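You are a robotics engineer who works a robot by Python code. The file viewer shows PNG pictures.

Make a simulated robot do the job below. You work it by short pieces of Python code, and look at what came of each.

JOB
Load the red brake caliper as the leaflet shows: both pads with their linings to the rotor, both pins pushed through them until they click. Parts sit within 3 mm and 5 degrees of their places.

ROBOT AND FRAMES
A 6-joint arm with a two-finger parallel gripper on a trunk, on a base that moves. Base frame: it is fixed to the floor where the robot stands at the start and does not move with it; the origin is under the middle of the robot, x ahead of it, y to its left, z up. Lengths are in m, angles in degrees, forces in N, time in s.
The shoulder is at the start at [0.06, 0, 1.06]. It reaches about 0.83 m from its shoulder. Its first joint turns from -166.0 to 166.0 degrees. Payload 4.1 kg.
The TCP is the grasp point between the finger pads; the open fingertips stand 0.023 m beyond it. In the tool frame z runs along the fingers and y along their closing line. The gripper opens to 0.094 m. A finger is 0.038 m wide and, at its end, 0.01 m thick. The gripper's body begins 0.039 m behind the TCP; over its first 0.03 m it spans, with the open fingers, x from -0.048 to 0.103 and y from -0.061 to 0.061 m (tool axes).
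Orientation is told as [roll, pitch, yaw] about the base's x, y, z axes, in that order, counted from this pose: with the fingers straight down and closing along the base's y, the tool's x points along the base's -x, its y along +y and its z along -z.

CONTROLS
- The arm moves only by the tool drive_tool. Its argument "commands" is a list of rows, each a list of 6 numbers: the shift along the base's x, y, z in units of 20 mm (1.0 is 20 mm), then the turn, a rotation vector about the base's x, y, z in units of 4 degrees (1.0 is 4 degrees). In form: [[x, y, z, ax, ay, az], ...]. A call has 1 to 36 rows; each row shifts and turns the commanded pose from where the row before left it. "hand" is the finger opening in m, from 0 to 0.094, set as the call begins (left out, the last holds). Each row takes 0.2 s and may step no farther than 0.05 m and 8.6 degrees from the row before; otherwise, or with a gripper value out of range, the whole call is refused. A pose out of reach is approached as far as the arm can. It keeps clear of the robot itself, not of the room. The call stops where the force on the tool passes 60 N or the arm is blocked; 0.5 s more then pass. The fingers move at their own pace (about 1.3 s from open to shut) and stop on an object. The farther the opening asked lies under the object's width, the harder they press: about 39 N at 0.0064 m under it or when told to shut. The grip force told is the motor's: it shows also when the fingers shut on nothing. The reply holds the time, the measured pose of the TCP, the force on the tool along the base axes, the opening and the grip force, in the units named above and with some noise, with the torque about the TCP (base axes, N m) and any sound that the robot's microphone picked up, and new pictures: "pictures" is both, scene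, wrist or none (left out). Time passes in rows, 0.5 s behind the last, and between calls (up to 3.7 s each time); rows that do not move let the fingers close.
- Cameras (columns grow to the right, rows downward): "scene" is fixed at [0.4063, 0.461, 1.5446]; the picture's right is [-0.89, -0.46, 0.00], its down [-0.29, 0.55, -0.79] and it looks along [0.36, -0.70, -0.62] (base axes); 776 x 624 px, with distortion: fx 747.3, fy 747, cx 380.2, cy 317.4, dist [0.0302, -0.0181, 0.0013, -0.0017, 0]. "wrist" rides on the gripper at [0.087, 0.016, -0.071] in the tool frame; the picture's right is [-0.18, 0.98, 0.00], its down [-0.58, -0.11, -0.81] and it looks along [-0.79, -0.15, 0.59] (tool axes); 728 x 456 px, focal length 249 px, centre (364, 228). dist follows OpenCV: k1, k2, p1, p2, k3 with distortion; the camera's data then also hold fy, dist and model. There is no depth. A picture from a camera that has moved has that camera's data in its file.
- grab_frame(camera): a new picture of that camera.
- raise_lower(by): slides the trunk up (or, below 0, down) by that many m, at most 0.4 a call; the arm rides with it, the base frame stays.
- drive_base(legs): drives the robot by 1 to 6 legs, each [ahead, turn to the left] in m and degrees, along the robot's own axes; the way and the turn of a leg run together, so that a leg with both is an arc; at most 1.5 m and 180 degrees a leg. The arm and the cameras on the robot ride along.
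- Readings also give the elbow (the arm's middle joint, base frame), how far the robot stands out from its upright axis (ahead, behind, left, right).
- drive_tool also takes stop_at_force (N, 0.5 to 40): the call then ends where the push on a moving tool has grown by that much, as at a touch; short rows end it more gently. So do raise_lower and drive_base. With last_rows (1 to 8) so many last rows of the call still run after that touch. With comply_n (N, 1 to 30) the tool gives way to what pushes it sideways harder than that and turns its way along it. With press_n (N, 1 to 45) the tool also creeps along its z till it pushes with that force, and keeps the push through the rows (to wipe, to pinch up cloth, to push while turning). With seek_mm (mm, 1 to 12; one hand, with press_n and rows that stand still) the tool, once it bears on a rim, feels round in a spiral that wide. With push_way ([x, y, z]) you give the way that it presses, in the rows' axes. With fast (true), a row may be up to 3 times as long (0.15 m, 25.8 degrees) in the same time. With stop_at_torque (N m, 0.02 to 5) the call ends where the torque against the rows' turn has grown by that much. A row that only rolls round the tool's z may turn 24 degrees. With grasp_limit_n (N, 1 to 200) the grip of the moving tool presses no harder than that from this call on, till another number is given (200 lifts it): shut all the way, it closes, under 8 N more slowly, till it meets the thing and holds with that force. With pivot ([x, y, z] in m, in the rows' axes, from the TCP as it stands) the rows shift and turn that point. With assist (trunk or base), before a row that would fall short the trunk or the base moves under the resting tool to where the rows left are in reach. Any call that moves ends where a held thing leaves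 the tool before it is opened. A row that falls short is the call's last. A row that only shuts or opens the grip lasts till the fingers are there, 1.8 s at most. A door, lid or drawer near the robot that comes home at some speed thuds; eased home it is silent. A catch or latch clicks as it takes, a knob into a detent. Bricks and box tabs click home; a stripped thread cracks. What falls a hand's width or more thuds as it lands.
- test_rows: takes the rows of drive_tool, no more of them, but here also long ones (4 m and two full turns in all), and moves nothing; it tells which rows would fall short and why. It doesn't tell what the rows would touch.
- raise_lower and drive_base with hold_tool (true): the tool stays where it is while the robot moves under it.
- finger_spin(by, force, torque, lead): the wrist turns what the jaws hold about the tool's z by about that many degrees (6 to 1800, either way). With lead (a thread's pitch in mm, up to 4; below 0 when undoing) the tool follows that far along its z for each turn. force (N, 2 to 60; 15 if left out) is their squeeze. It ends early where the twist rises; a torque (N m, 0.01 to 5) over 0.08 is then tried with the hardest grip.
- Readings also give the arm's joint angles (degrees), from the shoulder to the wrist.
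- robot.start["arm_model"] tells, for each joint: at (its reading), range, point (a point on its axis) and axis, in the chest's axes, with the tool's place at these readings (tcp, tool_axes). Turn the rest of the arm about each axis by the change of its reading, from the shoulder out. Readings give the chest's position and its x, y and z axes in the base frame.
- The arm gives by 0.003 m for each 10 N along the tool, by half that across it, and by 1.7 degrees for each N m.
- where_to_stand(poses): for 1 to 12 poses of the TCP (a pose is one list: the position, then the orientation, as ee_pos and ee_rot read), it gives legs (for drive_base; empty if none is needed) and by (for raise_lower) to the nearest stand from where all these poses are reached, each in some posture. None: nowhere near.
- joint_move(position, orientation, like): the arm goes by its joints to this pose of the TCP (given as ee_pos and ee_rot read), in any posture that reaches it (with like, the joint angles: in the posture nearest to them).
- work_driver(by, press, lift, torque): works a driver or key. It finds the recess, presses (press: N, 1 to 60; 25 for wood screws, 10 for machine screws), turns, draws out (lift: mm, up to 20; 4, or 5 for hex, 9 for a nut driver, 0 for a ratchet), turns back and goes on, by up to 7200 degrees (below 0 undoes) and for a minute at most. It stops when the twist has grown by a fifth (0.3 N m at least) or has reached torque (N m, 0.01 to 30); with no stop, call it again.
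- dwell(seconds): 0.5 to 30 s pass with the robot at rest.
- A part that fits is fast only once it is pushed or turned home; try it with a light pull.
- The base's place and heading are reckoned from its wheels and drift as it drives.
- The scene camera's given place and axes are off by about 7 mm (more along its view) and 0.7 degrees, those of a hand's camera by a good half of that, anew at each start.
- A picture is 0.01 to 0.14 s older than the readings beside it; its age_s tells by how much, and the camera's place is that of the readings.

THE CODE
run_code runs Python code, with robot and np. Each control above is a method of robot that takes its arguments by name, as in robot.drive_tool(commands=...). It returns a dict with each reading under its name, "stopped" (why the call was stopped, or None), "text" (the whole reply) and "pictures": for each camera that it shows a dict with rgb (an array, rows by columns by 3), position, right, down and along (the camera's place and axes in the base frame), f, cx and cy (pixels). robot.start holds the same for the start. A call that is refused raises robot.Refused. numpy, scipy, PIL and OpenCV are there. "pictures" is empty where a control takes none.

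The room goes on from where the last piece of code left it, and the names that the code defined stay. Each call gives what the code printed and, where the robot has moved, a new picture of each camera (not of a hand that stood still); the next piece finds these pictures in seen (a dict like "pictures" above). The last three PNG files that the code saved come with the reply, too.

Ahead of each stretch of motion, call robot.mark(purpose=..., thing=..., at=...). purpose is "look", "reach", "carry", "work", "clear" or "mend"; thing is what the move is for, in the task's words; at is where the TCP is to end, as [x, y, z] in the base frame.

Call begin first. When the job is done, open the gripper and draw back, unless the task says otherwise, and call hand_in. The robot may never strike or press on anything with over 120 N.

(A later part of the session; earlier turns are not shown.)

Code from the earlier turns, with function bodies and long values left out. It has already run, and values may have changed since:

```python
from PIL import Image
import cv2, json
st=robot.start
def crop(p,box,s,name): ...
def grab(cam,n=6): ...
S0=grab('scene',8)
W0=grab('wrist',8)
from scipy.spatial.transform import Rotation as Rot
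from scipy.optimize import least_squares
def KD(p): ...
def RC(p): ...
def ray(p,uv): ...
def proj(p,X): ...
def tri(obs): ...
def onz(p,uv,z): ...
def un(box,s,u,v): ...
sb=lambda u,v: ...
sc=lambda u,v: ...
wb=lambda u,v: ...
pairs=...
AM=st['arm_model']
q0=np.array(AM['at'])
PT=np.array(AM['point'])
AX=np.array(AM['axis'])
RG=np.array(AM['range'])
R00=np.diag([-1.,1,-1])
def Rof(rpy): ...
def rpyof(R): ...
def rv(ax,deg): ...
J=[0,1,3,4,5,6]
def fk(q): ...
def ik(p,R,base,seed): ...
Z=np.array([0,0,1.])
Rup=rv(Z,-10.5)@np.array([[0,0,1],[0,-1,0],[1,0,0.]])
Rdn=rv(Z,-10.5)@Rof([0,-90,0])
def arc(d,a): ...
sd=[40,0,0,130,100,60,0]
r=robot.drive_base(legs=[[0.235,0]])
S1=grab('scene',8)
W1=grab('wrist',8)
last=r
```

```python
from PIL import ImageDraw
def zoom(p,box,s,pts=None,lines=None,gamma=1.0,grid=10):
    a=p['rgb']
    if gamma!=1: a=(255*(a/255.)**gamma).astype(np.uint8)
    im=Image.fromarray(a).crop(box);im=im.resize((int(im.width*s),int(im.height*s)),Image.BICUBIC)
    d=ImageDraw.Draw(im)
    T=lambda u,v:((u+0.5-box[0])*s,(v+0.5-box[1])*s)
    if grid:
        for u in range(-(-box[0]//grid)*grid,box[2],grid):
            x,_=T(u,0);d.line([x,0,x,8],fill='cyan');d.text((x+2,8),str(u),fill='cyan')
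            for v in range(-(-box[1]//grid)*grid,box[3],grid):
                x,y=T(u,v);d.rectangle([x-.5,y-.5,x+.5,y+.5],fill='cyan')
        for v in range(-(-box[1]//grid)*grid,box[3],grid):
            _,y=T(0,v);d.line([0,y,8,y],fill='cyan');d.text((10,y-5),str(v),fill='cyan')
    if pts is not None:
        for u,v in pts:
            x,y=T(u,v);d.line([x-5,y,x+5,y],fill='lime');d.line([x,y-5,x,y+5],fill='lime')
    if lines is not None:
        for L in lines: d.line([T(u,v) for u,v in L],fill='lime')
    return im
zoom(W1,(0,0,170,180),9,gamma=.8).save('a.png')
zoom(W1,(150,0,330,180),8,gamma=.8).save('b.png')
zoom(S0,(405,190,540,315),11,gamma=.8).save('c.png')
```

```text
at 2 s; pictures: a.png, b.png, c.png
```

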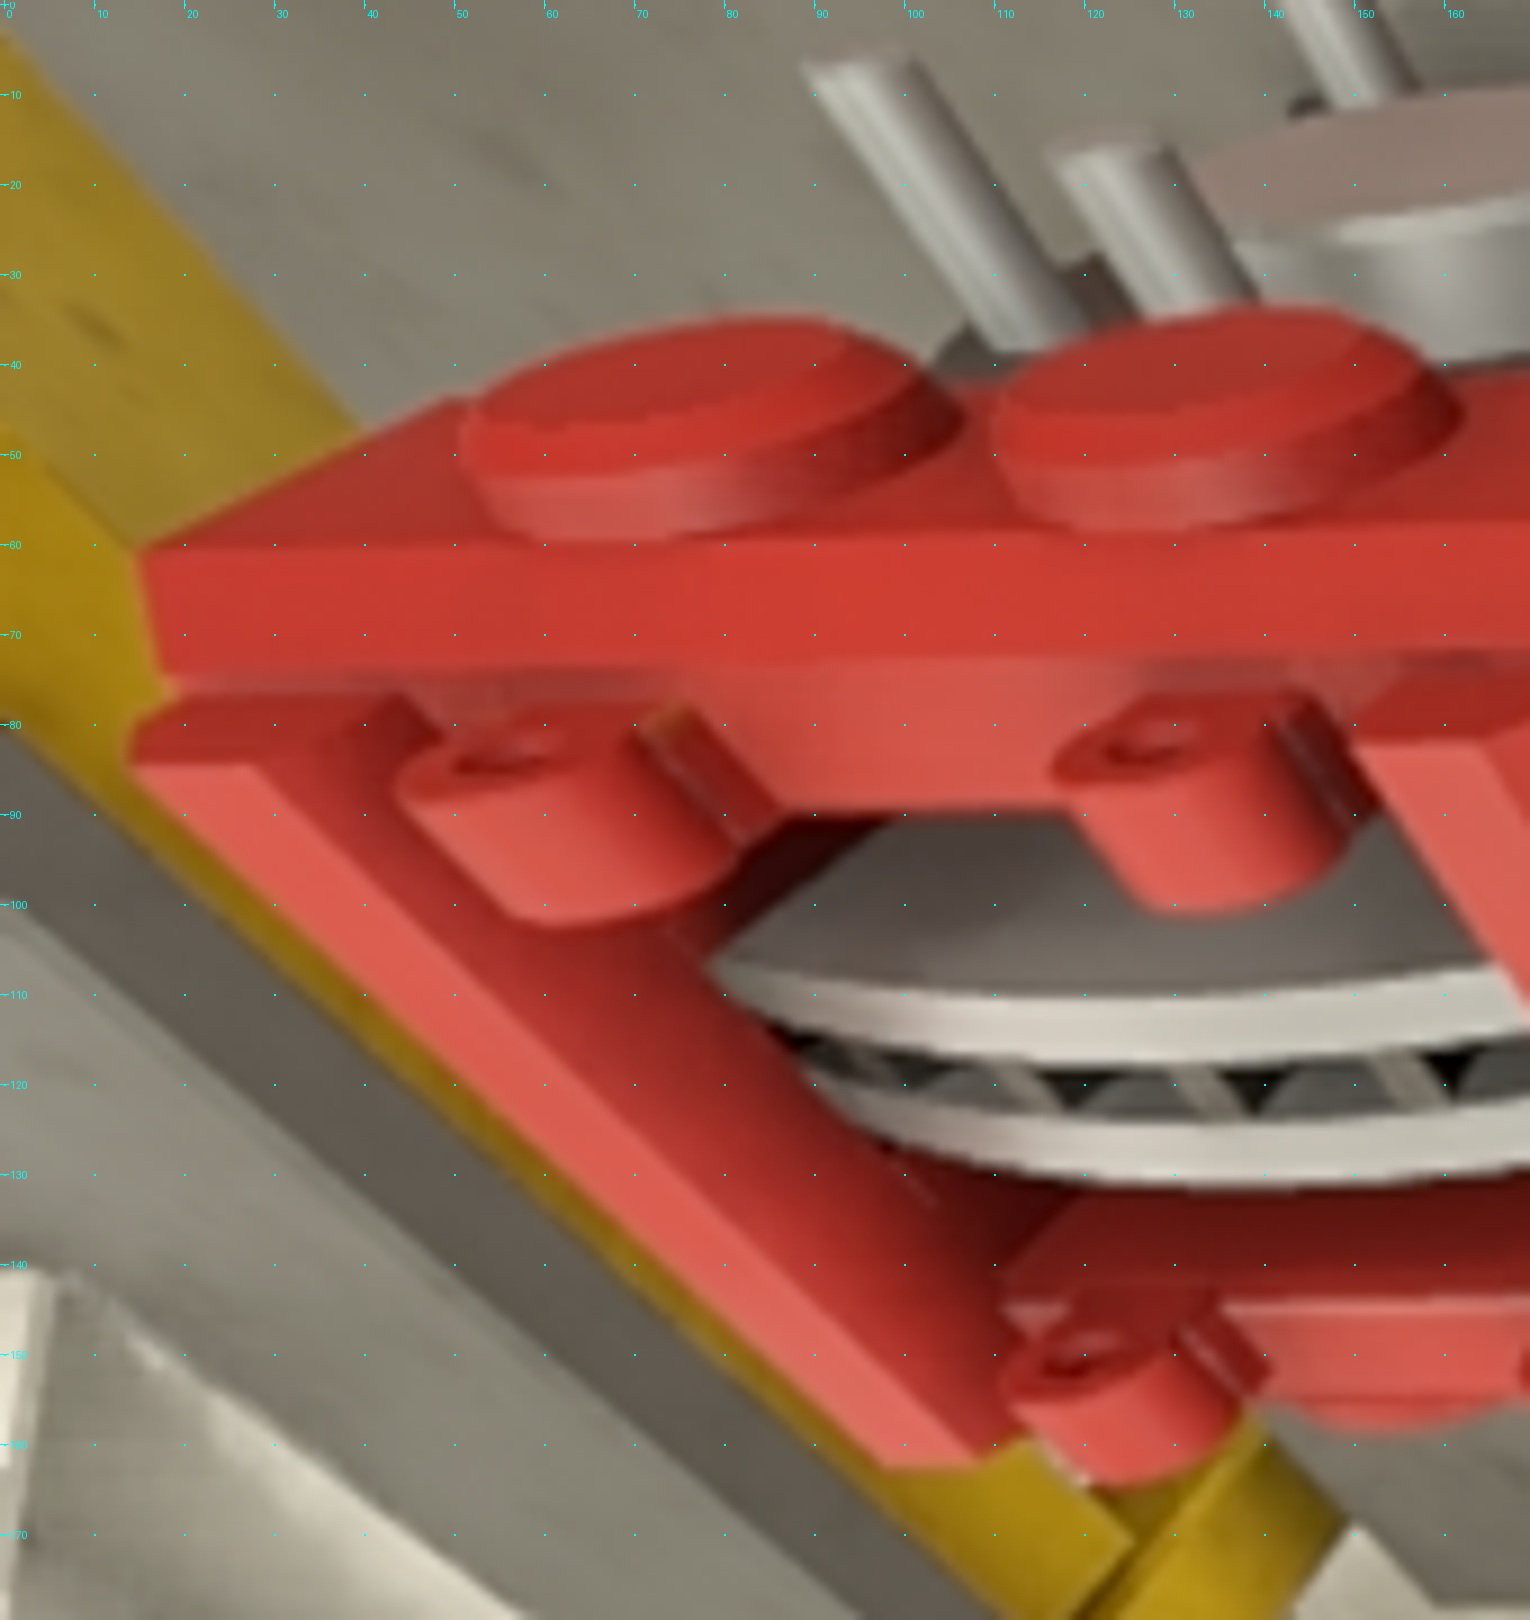

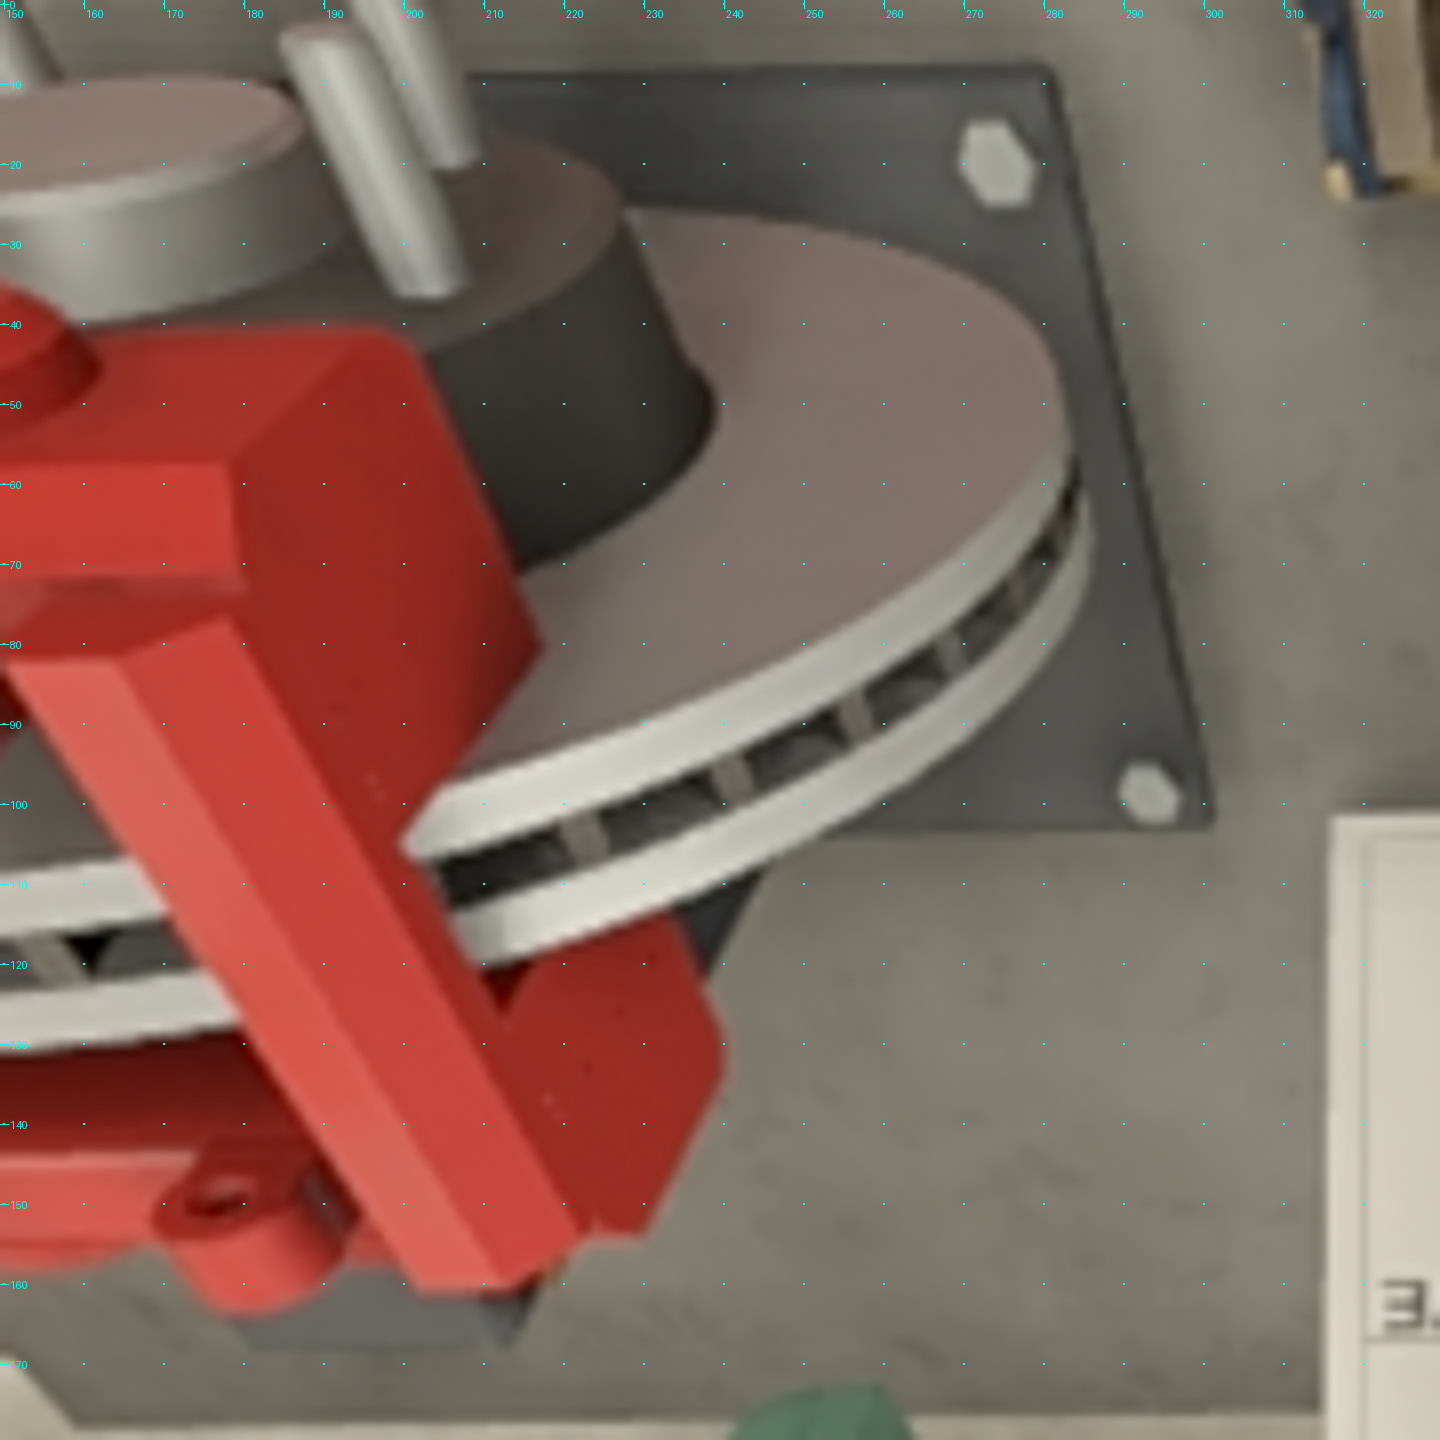

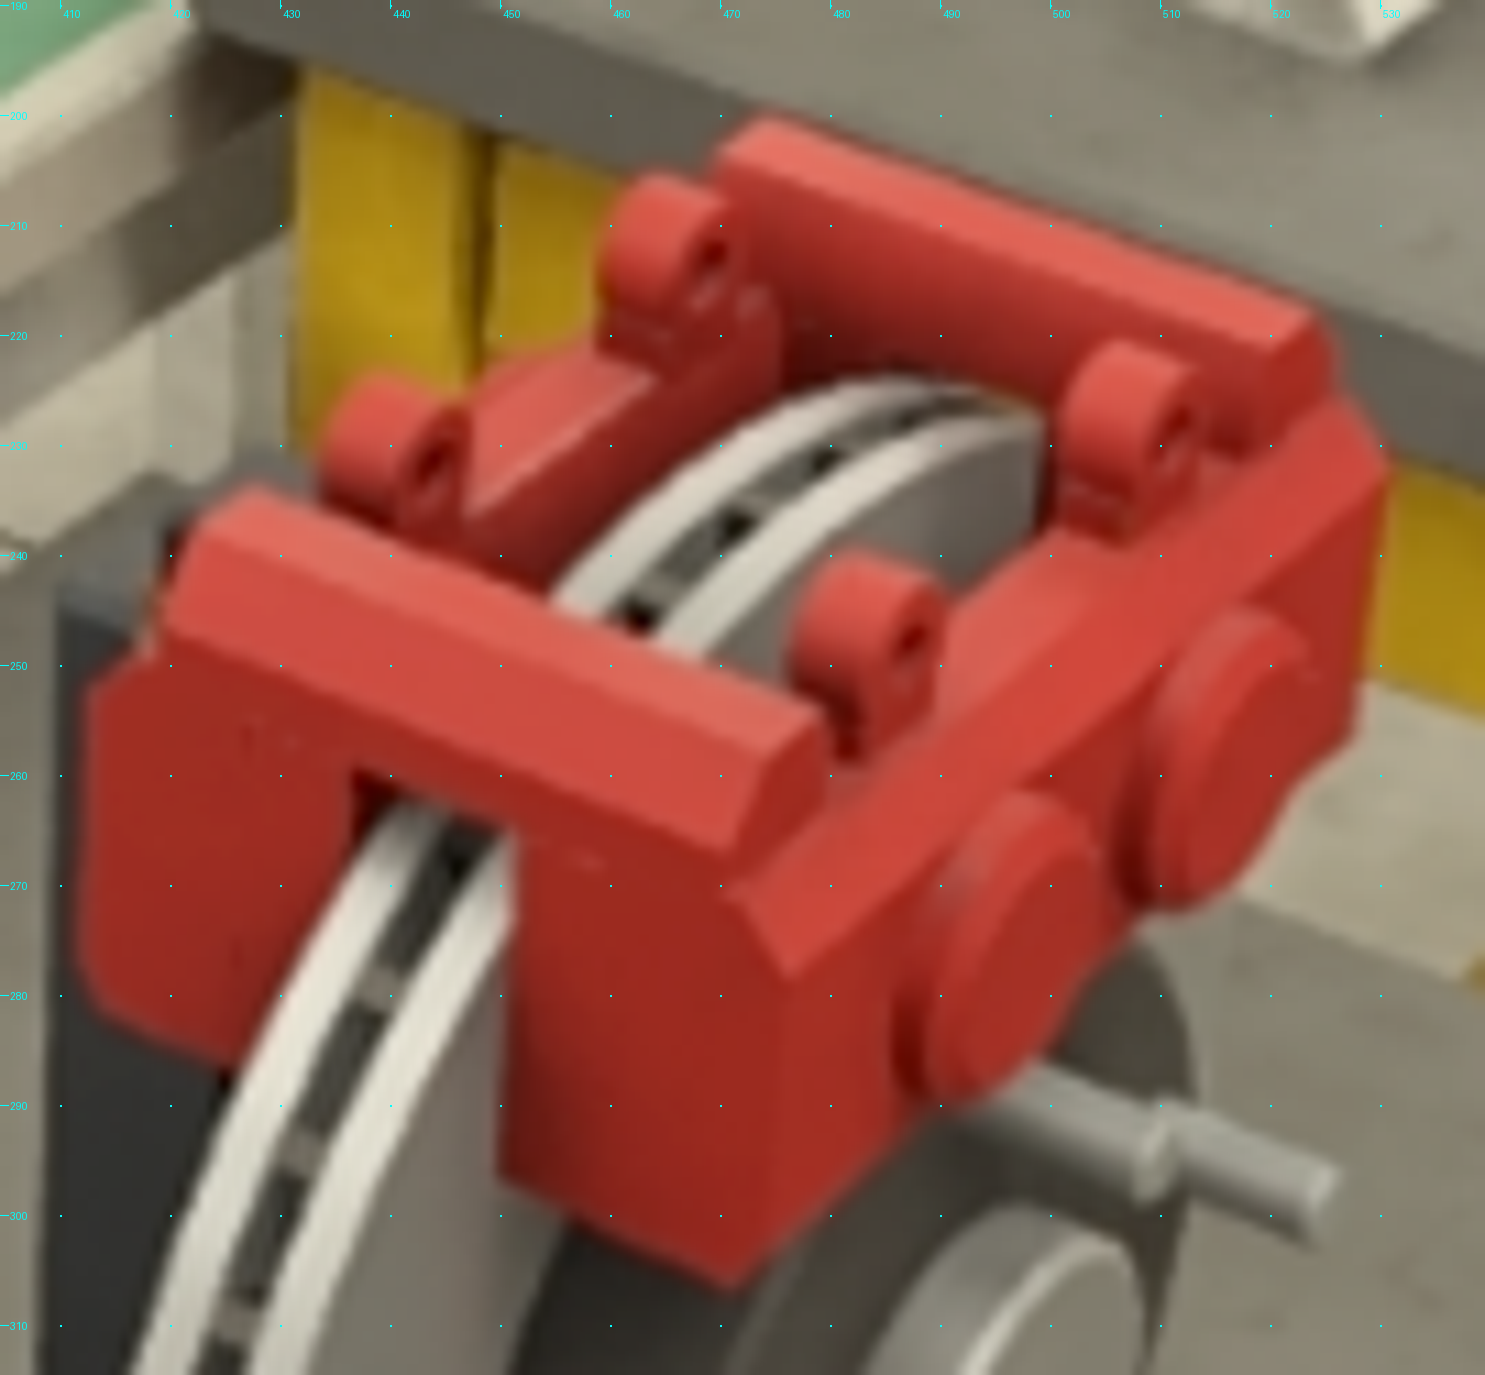

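```python
def mont(ims,name,cols=None):
    cols=cols or len(ims);w=max(i.width for i in ims);h=max(i.height for i in ims);rows=-(-len(ims)//cols)
    M=Image.new('RGB',(w*cols,h*rows))
    for k,i in enumerate(ims): M.paste(i,((k%cols)*w,(k//cols)*h))
    M.save(name)
mont([zoom(S0,(580,260,660,340),9),zoom(S1,(345,190,425,270),9),zoom(W1,(220,160,300,240),9),zoom(W1,(440,125,520,205),9)],'a.png',2)
def Zm(p,u,v,h=20,s=10,**k): return zoom(p,(int(u)-h,int(v)-h,int(u)+h,int(v)+h),s,**k)
mont([Zm(S0,270,220),Zm(S0,350,390),Zm(S0,130,580),Zm(S0,370,380),Zm(W1,315,250),Zm(W1,315,100),Zm(W1,525,100),Zm(S0,440,410),Zm(S0,170,420),Zm(W1,385,165),Zm(W0,400,235),Zm(S0,250,365),Zm(W1,455,165),Zm(W0,450,235),Zm(W0,345,185),Zm(S1,430,200)],'b.png',4)
zoom(S0,(360,405,490,530),11,gamma=.7).save('c.png')
```

```text
at 2 s; pictures: a.png, b.png, c.png
```

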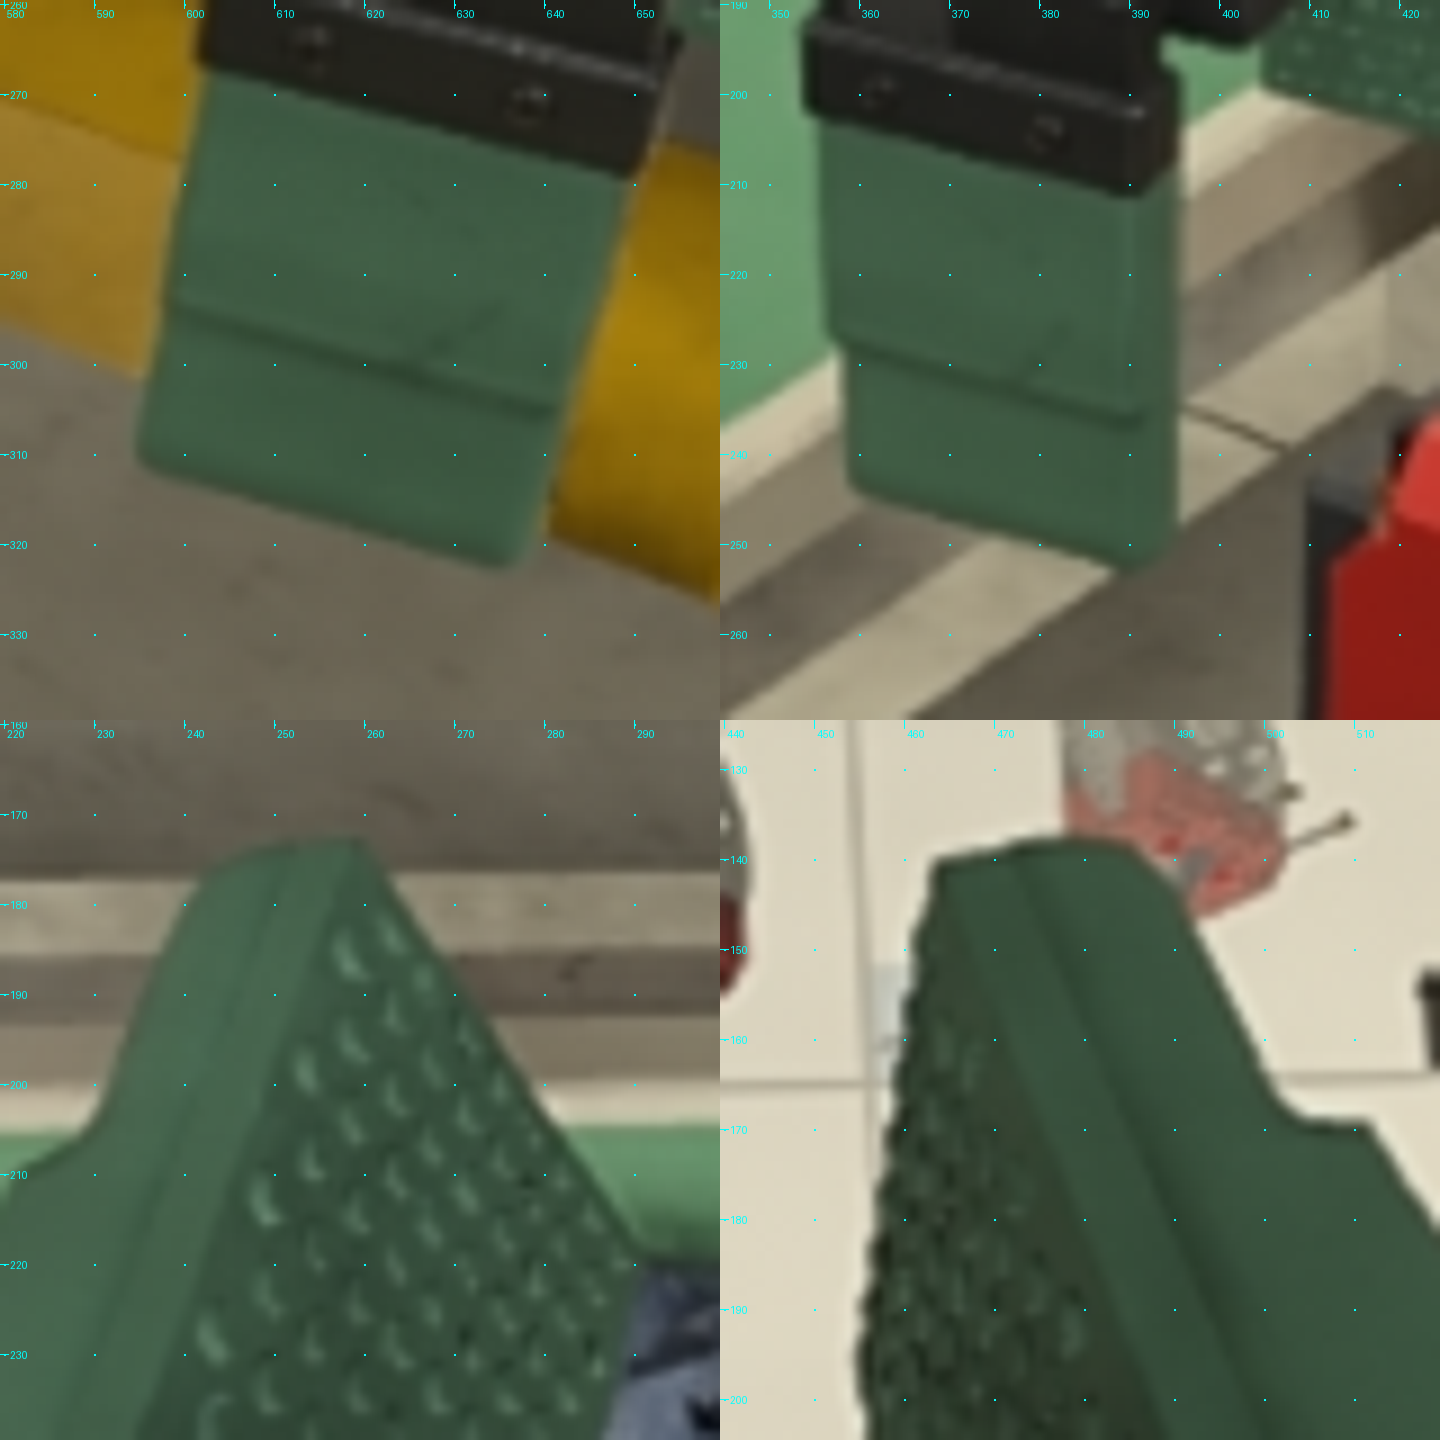

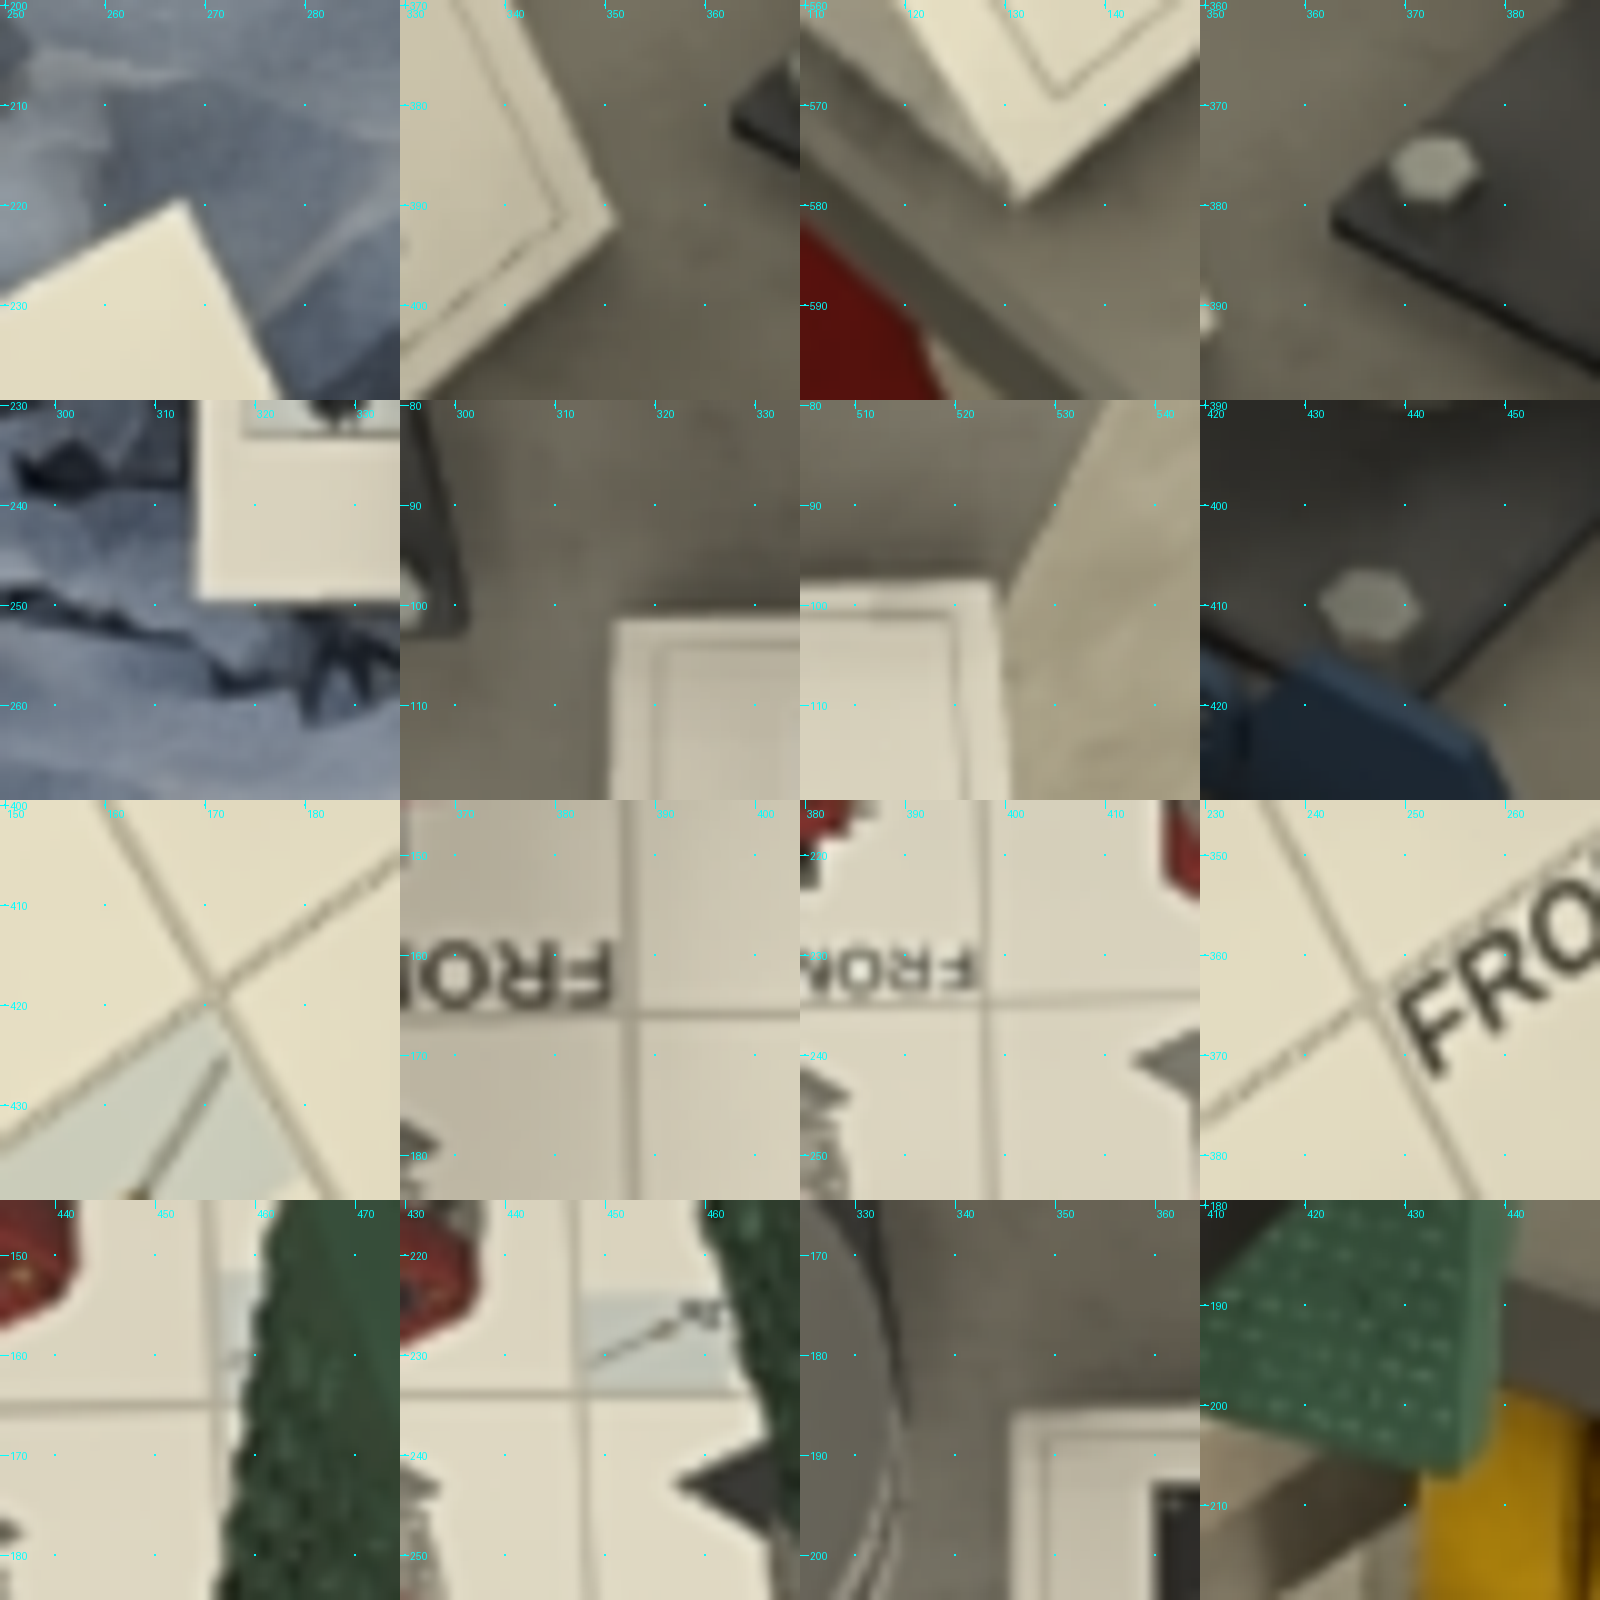

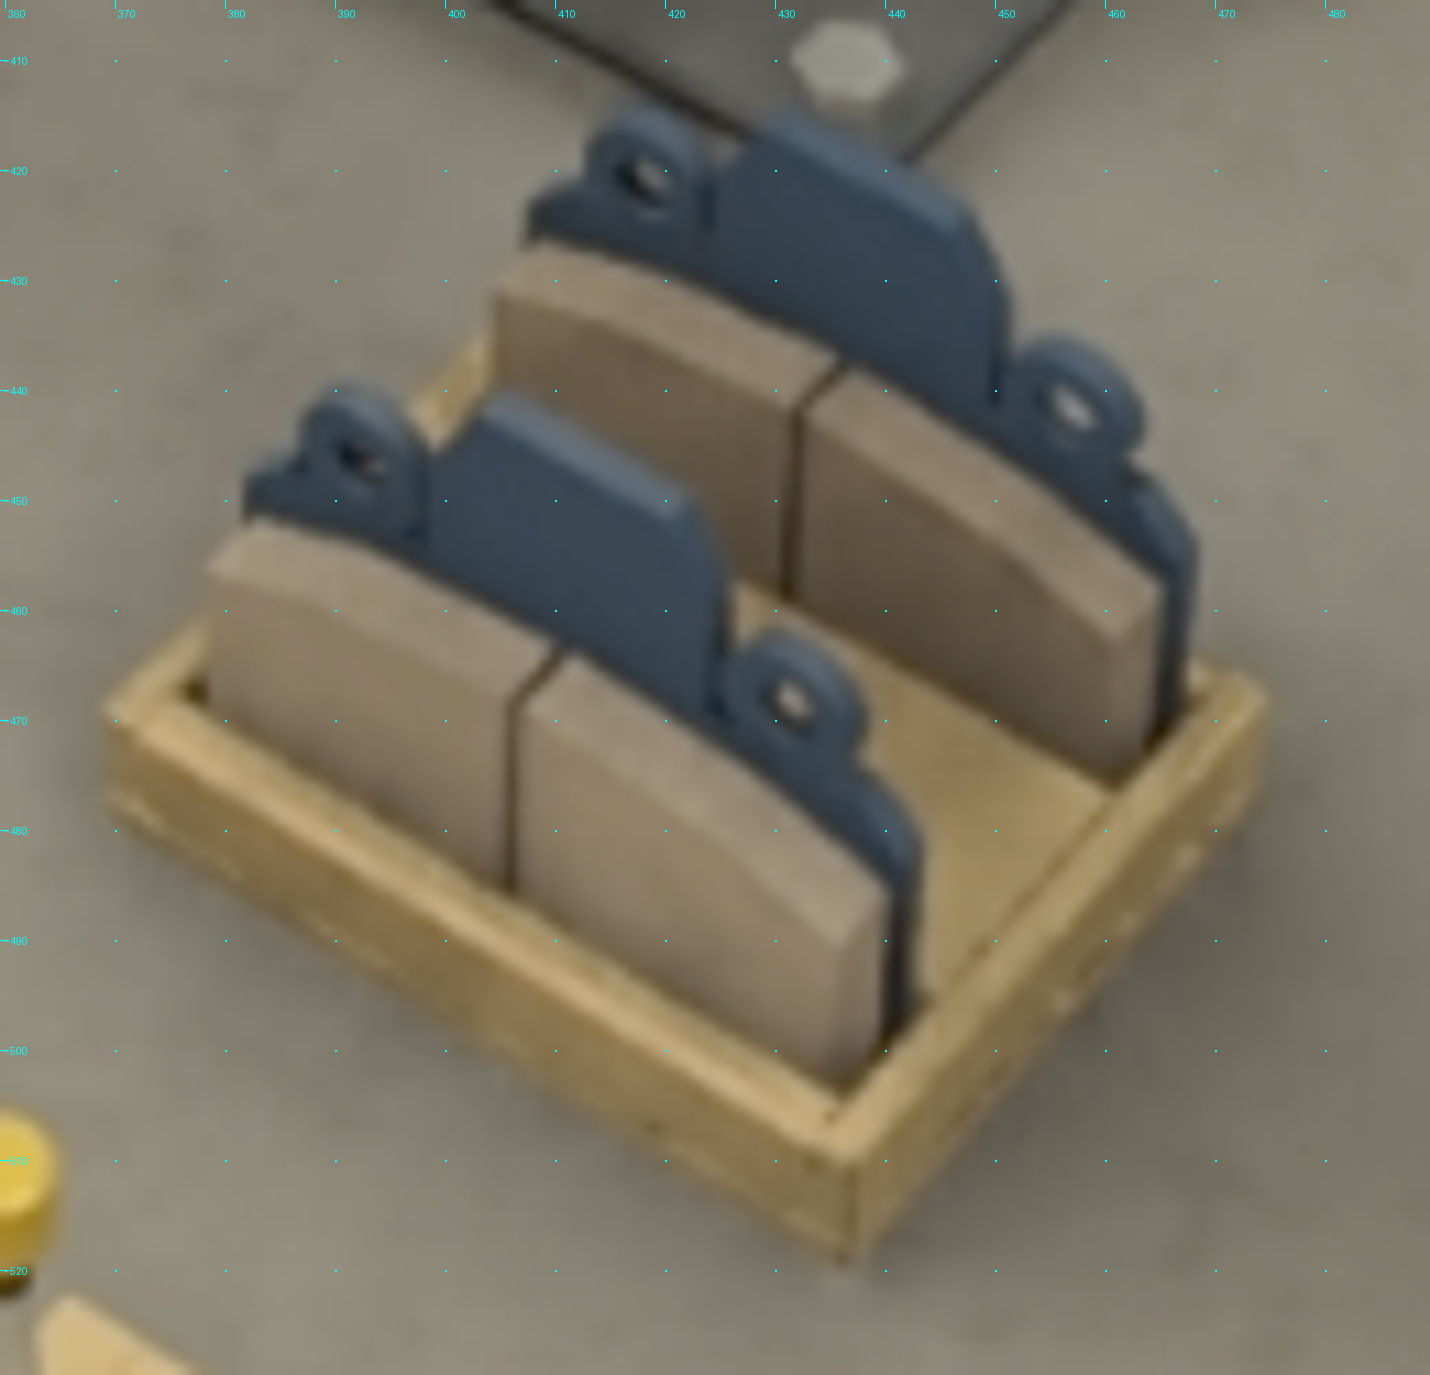

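```python
print(last['joint angles'],last['ee_pos'],last['ee_rot'])
CM=np.array([0.087,0.016,-0.071])
RM=Rot.from_matrix([RC(W0)@R00,RC(W1)@R00]).mean().as_matrix()   # rows: cam axes in tool frame
P={};PR={}
def par(n,v,s): P[n]=np.atleast_1d(np.array(v,float)).copy();PR[n]=(P[n].copy(),np.ones_like(P[n])*s)
par('sT',[0,0,0],[.006,.006,.01]);par('sR',[0,0,0],0.7);par('wT',[0,0,0],.004);par('wR',[0,0,0],0.45)
V={}
def rvd(v): return cv2.Rodrigues(np.radians(np.array(v,float)))[0]
def addview(n,pos,R,S,W,sp=.0005,sr=.08):
    V[n]=dict(pos=np.array(pos,float),R=R,S=S,W=W);par('vT'+n,[0,0,0],sp);par('vR'+n,[0,0,0],sr)
def tool(n): return V[n]['pos']+P['vT'+n], rvd(P['vR'+n])@V[n]['R']
RS=RC(S0)
def wcam(p,R):
    return p+R@(CM+P['wT']), rvd(P['wR'])@RM@R.T
def campose(c):
    if c[0]=='S': return S0['position']+RS.T@P['sT'], rvd(P['sR'])@RS
    return wcam(*tool(c[1:]))
def cam(c):
    o,R=campose(c);b=dict(V[c[1:] or '0'][c[0]])
    b.update(position=o,right=R[0],down=R[1],along=R[2])
    if c[0]=='W': b.update(cx=363.5,cy=227.5)
    return b
def pj(kind,pose,X):
    x=pose[1]@(X-pose[0]);a,b=x[0]/x[2],x[1]/x[2]
    if kind=='W': return np.array([363.5+249.2*a,227.5+249.2*b])
    k1,k2,p1,p2,_=S0['dist'];r2=a*a+b*b;g=1+k1*r2+k2*r2*r2
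    return np.array([380.2+747.3*(a*g+2*p1*a*b+p2*(r2+2*a*a)),317.4+747*(b*g+p1*(r2+2*b*b)+2*p2*a*b)])
class G_:
    def __getattr__(s,n): return P[n][0]
g=G_()
def frame(n):
    v=P[n];c,s=np.cos(np.radians(v[3])),np.sin(np.radians(v[3]));return v[:3],np.array([[c,-s,0],[s,c,0],[0,0,1]])
def F(n,*x): o,R=frame(n);return o+R@np.array(x)
def C(*x): return F('cal',*x)
def T(n,*x): o,R=tool(n);return o+R@np.array(x)
OB=[]
def ob(c,e,uv,s=0.5,e2=None): OB.append((c,e,compile(e,'','eval'),np.array(uv,float),s,e2 and compile(e2,'','eval')))
def lm(n,obs,s=.4):
    if n not in P: par(n,tri([(cam(c),uv) for c,uv in obs])[0],1)
    for c,uv in obs: ob(c,f"P['{n}']",uv,s)
def resid():
    cp={c:campose(c) for c in {o[0] for o in OB}};out=[];Gl=globals()
    for c,e,ce,uv,s,ce2 in OB:
        a=pj(c[0],cp[c],eval(ce,Gl))
        if ce2 is None: out.append(a-uv)
        else:
            d=pj(c[0],cp[c],eval(ce2,Gl))-a;d/=np.linalg.norm(d);out.append(np.array([d[0]*(a-uv)[1]-d[1]*(a-uv)[0],0]))
    return np.array(out)
SD={}
def solve(names=None,show=1.0):
    names=names or list(P);ix=np.cumsum([0]+[len(P[n]) for n in names]);sg=np.array([o[4] for o in OB])[:,None]
    m=np.concatenate([PR[n][0] for n in names]);ps=np.concatenate([PR[n][1] for n in names])
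    def f(x):
        for n,a,b in zip(names,ix,ix[1:]): P[n]=x[a:b].copy()
        return np.r_[(resid()/sg).ravel(),(x-m)/ps]
    s=least_squares(f,np.concatenate([P[n] for n in names]),x_scale='jac',loss='soft_l1',f_scale=2,max_nfev=15,ftol=1e-4);f(s.x)
    sd=np.sqrt(np.diag(np.linalg.inv(s.jac.T@s.jac)))
    for n,a,b in zip(names,ix,ix[1:]): SD[n]=sd[a:b]
    R=resid();print('rms',np.sqrt((R**2).mean()))
    for o,r_ in zip(OB,R):
        if np.linalg.norm(r_)>show: print('  ',o[0],o[1],r_.round(1))
def rep(*ns):
    for n in ns: print(n,P[n],'+-',SD.get(n))
addview('0',[0.4691,-0.1492,1.1613],Rof([0,0,0]),S0,W0,sp=[.003,.002,.0006],sr=[.08,.08,.2])
addview('1',[0.7090,-0.1492,1.1613],Rof([0,0,0]),S1,W1)
par('cal',[0.70,-0.37,1.0,-10.5],[1,1,1,20])
for n,v in dict(hy=.031,xo=.042,xi=.03,xb=.043,yi=.053,yt=.063,yo=.073,zt=.008,zc=0,xf=.052,zf=-.018,zl=-.012,xl=.046,xs=.012,zs=-.012,zb=-.06).items(): par(n,v,.05)
s_=lambda u,v:un((405,190),11,u,v);a_=lambda u,v:un((0,0),9,u,v);b_=lambda u,v:un((150,0),8,u,v)
for e,s,w in [('C(g.xb,-g.yt,g.zt)',(762,110),a_(886,1468)),('C(g.xb,-g.yi,g.zt)',(718,153),a_(985,1464)),('C(-g.xb,-g.yt,g.zt)',(1316,306),a_(127,765)),('C(-g.xb,-g.yi,g.zt)',(1272,352),a_(255,764)),
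 ('C(g.xb,g.yi,g.zt)',(246,482),b_(417,1293)),('C(g.xb,g.yt,g.zt)',(197,527),b_(510,1290)),('C(-g.xb,g.yi,g.zt)',(820,709),a_(1352,744)),('C(-g.xb,g.yt,g.zt)',(767,759),b_(113,660)),
 ('C(g.xb,g.yo,g.zc)',(160,625),b_(590,1237)),('C(-g.xb,g.yo,g.zc)',(728,853),b_(230,617)),
 ('C(-g.xf,g.yo,g.zf)',(790,978),b_(226,463)),('C(-g.xf,-g.yo,g.zf)',(1389,463),a_(135,552)),('C(-g.xl,g.yo,g.zl)',(745,903),b_(239,575)),('C(-g.xl,-g.yo,g.zl)',(1343,392),a_(163,677)),
 ('C(-g.xo,g.hy,0)',(911,646),a_(1150,741)),('C(-g.xo,-g.hy,0)',(1178,431),a_(508,752)),('C(g.xi,g.hy,0)',(434,468),b_(216,1197)),('C(g.xi,-g.hy,0)',(709,263),a_(1085,1354)),
 ('C(-g.xs,g.yo,g.zb)',(497,1178),b_(543,645)),('C(g.xs,g.yo,g.zs)',(354,766),b_(502,1012)),('C(-g.xs,g.yo,g.zs)',(517,830),b_(398,845))]:
    ob('S',e,s_(*s));ob('W1',e,w)
for uv in [(800,814),(1050,808)]: ob('W1','C(-g.xi,-.02,g.zl)',a_(*uv),.4,'C(-g.xi,.02,g.zl)')
for uv in [(1240,1300),(1500,1297)]: ob('W1','C(g.xi,-.02,g.zl)',a_(*uv),.4,'C(g.xi,.02,g.zl)')
lm('boltFL',[('S',(436.5,410)),('W1',b_(997,163)),('W0',wb(645,349))])
lm('boltBL',[('S',(372.9,376.4)),('W1',b_(1149,793))])
lm('boltFR',[('S',sb(761,829)),('W0',wb(279,355))])
lm('lfTR',[('S',(267.8,219.2)),('W1',(314.2,249.6))])
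lm('lfBR',[('S',(351.6,392)),('W1',(315.8,101.4)),('W0',(345.6,185.7))])
lm('lfBL',[('S',(131.3,580.3)),('W1',(523.9,97.3))])
lm('lfiBL',[('S',(135.5,569.3)),('W1',(519.7,100.9))])
lm('lfiBR',[('S',(345.8,391.3)),('W1',(320.5,104)),('W0',(349,188.2))])
lm('lfX1',[('S',(171.1,418.8)),('W1',(455.9,165)),('W0',(447.6,233.9))],.3)
lm('lfX2',[('S',(246.6,364.3)),('W1',(387.5,166)),('W0',(398.1,234.8))],.3)
for k in ['pin1','hole1','hole2','blkA','blkB','blkC','trayFL','trayFR']: lm(k,[('S',pairs[k][0]),('W0',pairs[k][1])],.7)
par('fx',.019,.0004);par('fz',.023,.0004);par('fy',.047,.0004);par('fo',.055,.0015)
ob('W1',"T('1',g.fx,-g.fy,g.fz)",(259.6,172.4),.7);ob('W1',"T('1',-g.fx,-g.fy,g.fz)",(291.8,219),.7);ob('W1',"T('1',g.fx,g.fy,g.fz)",(463,140),.7);ob('W1',"T('1',-g.fx,g.fy,g.fz)",(454.6,196),1.5)
ob('S',"T('0',-g.fx,g.fo,g.fz)",(594,311.3),1);ob('S',"T('0',g.fx,g.fo,g.fz)",(636.8,323.5),1)
ob('S',"T('1',-g.fx,g.fo,g.fz)",(358.8,244.3),1);ob('S',"T('1',g.fx,g.fo,g.fz)",(391.5,254),1);ob('S',"T('1',-g.fx,-g.fy,g.fz)",(404.4,199.5),.7);ob('S',"T('1',g.fx,-g.fy,g.fz)",(435,207.8),.7)
# pads: origin between the ear holes on the plate's lining-side face, y toward the lining
par('padA',[.68,-.14,.79,-10.5],[1,1,1,20]);par('padB',[.67,-.2,.79,-10.5],[1,1,1,20])
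par('tx',.013,.01);par('tz',.018,.01);par('pt',.005,.001);par('lt',.011,.003);par('lz',-.012,.01);par('px',.051,.01)
c_=lambda u,v:un((360,405),11,u,v)
for n,L in (('padA',[(358,461),(790,701),(478,411),(678,517),(563,645),(517,703),(499,390),(697,495)]),('padB',[(645,181),(1072,408),(768,130),(958,231),(848,360),(800,409),(788,108),(975,211)])):
    for e,uv in zip(['g.hy,0,0','-g.hy,0,0','g.tx,0,g.tz','-g.tx,0,g.tz','0,0,g.lz','0,g.lt,g.lz','g.tx,-g.pt,g.tz','-g.tx,-g.pt,g.tz'],L): ob('S',f"F('{n}',{e})",c_(*uv),.5)
ob('W0',"F('padA',0,g.lt/2,g.lz)",wb(936,302));ob('W0',"F('padB',0,g.lt/2,g.lz)",wb(806,303))
solve()
rep(*[n for n in P if not n.startswith('lf')])
```

```text
[20.0, 11.4, 0.0, 88.2, 0.0, 80.5, -20.0] [0.7098, -0.1489, 1.1613] [0.0, 0.0, 0.0]
rms 0.4257514971482189
   S C(g.xb,g.yi,g.zt) [1.5 0.1]
   S C(-g.xf,g.yo,g.zf) [-0.5 -1.6]
   W1 C(-g.xf,g.yo,g.zf) [0.2 1.7]
   W1 C(-g.xf,-g.yo,g.zf) [0.1 1.9]
   W1 C(g.xi,g.hy,0) [0.8 0.9]
   W1 C(g.xi,-g.hy,0) [0.1 1.1]
   W1 C(-g.xs,g.yo,g.zs) [ 1.  -0.8]
   W1 T('1',g.fx,-g.fy,g.fz) [-0.3  1.2]
   W1 T('1',-g.fx,-g.fy,g.fz) [-0.3  1.1]
   W1 T('1',-g.fx,g.fy,g.fz) [-0.4  2.2]
sT [-0.0031 -0.0014  0.0085] +- [0.0036 0.0027 0.0064]
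sR [-0.0293  0.1628  0.0389] +- [0.1806 0.2524 0.2044]
wT [0.0018 0.0013 0.0016] +- [0.0008 0.0006 0.0011]
wR [-0.2735  0.1486 -0.7065] +- [0.1608 0.2384 0.1902]
vT0 [-0.0002  0.0013 -0.0005] +- [0.0024 0.0016 0.0006]
vR0 [ 0.0236 -0.0015 -0.0909] +- [0.0738 0.0698 0.1597]
vT1 [-0.0036  0.0025 -0.001 ] +- [0.0026 0.0017 0.0007]
vR1 [ 0.0066  0.0353 -0.2913] +- [0.0726 0.0717 0.1676]
cal [  0.7042  -0.3778   1.0049 -10.4968] +- [0.0033 0.003  0.0023 0.2795]
hy [0.0305] +- [0.0004]
xo [0.0398] +- [0.0004]
xi [0.0282] +- [0.0003]
xb [0.0404] +- [0.0004]
yi [0.0513] +- [0.0006]
yt [0.0634] +- [0.0007]
yo [0.0707] +- [0.0007]
zt [0.0029] +- [0.0003]
zc [-0.0076] +- [0.0005]
xf [0.049] +- [0.0006]
zf [-0.0189] +- [0.0006]
zl [-0.0124] +- [0.0004]
xl [0.0421] +- [0.0005]
xs [0.0116] +- [0.0003]
zs [-0.0158] +- [0.0006]
zb [-0.0673] +- [0.001]
boltFL [ 0.7058 -0.2852  0.7394] +- [0.0034 0.0029 0.0049]
boltBL [ 0.8251 -0.3069  0.7387] +- [0.0044 0.0035 0.0054]
boltFR [ 0.671  -0.4698  0.741 ] +- [0.004  0.005  0.0058]
pin1 [ 0.6865 -0.0146  0.8284] +- [0.003  0.0024 0.0039]
hole1 [ 0.6844 -0.0149  0.767 ] +- [0.0031 0.0025 0.0046]
hole2 [0.6927 0.0337 0.7674] +- [0.0031 0.0027 0.0046]
blkA [ 0.6653 -0.0382  0.7648] +- [0.003  0.0025 0.0046]
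blkB [0.6823 0.059  0.7689] +- [0.0031 0.0028 0.0046]
blkC [ 0.6938 -0.0424  0.767 ] +- [0.0032 0.0025 0.0046]
trayFL [ 0.6285 -0.1135  0.7492] +- [0.0029 0.0024 0.0048]
trayFR [ 0.6121 -0.2028  0.7473] +- [0.003  0.0027 0.005 ]
fx [0.0186] +- [0.0003]
fz [0.024] +- [0.0008]
fy [0.0473] +- [0.0004]
fo [0.0546] +- [0.0011]
padA [ 0.68   -0.1423  0.793  -8.525 ] +- [0.003  0.0023 0.0041 0.937 ]
padB [ 0.6693 -0.2002  0.7923 -9.4339] +- [0.003  0.0025 0.0042 1.0312]
tx [0.014] +- [0.0003]
tz [0.02] +- [0.0007]
pt [0.0045] +- [0.0005]
lt [0.0109] +- [0.0007]
lz [-0.0117] +- [0.0008]
px [0.051] +- [0.01]
at 2 s; pictures: none, as the robot has not moved
```

```python
def solve(names=None,show=1.0,it=6):
    names=names or list(P);ix=np.cumsum([0]+[len(P[n]) for n in names]);sg=np.array([o[4] for o in OB])[:,None]
    m=np.concatenate([PR[n][0] for n in names]);ps=np.concatenate([PR[n][1] for n in names])
    def f(x):
        for n,a,b in zip(names,ix,ix[1:]): P[n]=x[a:b].copy()
        return (resid()/sg).ravel()
    x=np.concatenate([P[n] for n in names])
    for k in range(it):
        r0=f(x);Jm=np.array([(f(x+1e-6*e)-r0)/1e-6 for e in np.eye(len(x))]).T
        w=1/np.sqrt(1+(r0/2)**2);Hh=Jm.T@(Jm*w[:,None])+np.diag(1/ps**2)
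        dx=np.linalg.solve(Hh,Jm.T@(w*r0)+(x-m)/ps**2);x=x-dx
        if dx@Hh@dx<0.05: break
    f(x);sd=np.sqrt(np.diag(np.linalg.inv(Hh)))
    for n,a,b in zip(names,ix,ix[1:]): SD[n]=sd[a:b]
    R=resid();print('rms',np.sqrt((R**2).mean()),k)
    for o,r_ in zip(OB,R):
        if np.linalg.norm(r_)>show: print('  ',o[0],o[1],r_.round(1))
print(PR['vT1'],PR['vT0'])
solve();rep(*[n for n in P if not n.startswith('lf')])
```

```text
(array([0., 0., 0.]), array([0.0005, 0.0005, 0.0005])) (array([0., 0., 0.]), array([0.003 , 0.002 , 0.0006]))
rms 0.27393122271027154 2
   W1 C(g.xi,g.hy,0) [0.7 0.7]
   W1 T('1',-g.fx,g.fy,g.fz) [-0.3  2.2]
sT [ 0.0006 -0.0013  0.0016] +- [0.003  0.0023 0.0056]
sR [-0.1932  0.6374  0.1768] +- [0.1601 0.2095 0.1655]
wT [0.002  0.0012 0.0008] +- [0.0007 0.0005 0.0008]
wR [-0.0641  0.0998 -0.3822] +- [0.145  0.2111 0.1596]
vT0 [ 0.0005 -0.0007 -0.0001] +- [0.0018 0.0012 0.0005]
vR0 [ 0.0083  0.0168 -0.0979] +- [0.0716 0.0682 0.1193]
vT1 [-0.      0.0001  0.0001] +- [0.0005 0.0005 0.0005]
vR1 [-0.0004 -0.0137  0.0014] +- [0.0708 0.0684 0.0753]
cal [ 0.7137 -0.3898  1.0002 -9.98  ] +- [0.0013 0.0022 0.0019 0.2154]
hy [0.0316] +- [0.0003]
xo [0.041] +- [0.0004]
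xi [0.0292] +- [0.0003]
xb [0.0417] +- [0.0003]
yi [0.0531] +- [0.0005]
yt [0.0656] +- [0.0006]
yo [0.0731] +- [0.0006]
zt [0.0031] +- [0.0003]
zc [-0.0075] +- [0.0005]
xf [0.0515] +- [0.0005]
zf [-0.0206] +- [0.0005]
zl [-0.0127] +- [0.0004]
xl [0.0435] +- [0.0004]
xs [0.0121] +- [0.0003]
zs [-0.0159] +- [0.0005]
zb [-0.0684] +- [0.0009]
boltFL [ 0.7141 -0.2922  0.7333] +- [0.0016 0.0021 0.004 ]
boltBL [ 0.8357 -0.3136  0.7328] +- [0.0025 0.0027 0.0046]
boltFR [ 0.6806 -0.481   0.7337] +- [0.0023 0.0042 0.005 ]
pin1 [ 0.6912 -0.0161  0.825 ] +- [0.0015 0.0017 0.0034]
hole1 [ 0.6894 -0.0166  0.7627] +- [0.0017 0.0019 0.004 ]
hole2 [0.6975 0.0326 0.7629] +- [0.0017 0.002  0.004 ]
blkA [ 0.6702 -0.0403  0.7605] +- [0.0016 0.0018 0.004 ]
blkB [0.6868 0.0581 0.7643] +- [0.0017 0.0021 0.004 ]
blkC [ 0.6991 -0.0445  0.7627] +- [0.0017 0.0019 0.004 ]
trayFL [ 0.6334 -0.1168  0.7448] +- [0.0016 0.0019 0.0042]
trayFR [ 0.6176 -0.2074  0.7428] +- [0.0017 0.0022 0.0044]
fx [0.0186] +- [0.0002]
fz [0.023] +- [0.0004]
fy [0.0472] +- [0.0003]
fo [0.0555] +- [0.0011]
padA [ 0.6857 -0.1455  0.7894 -8.4755] +- [0.0013 0.0017 0.0035 0.8674]
padB [ 0.6752 -0.204   0.789  -9.3248] +- [0.0013 0.0019 0.0035 0.9304]
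tx [0.0142] +- [0.0003]
tz [0.02] +- [0.0007]
pt [0.0046] +- [0.0005]
lt [0.0109] +- [0.0007]
lz [-0.012] +- [0.0008]
px [0.051] +- [0.01]
at 2 s; pictures: none, as the robot has not moved
```

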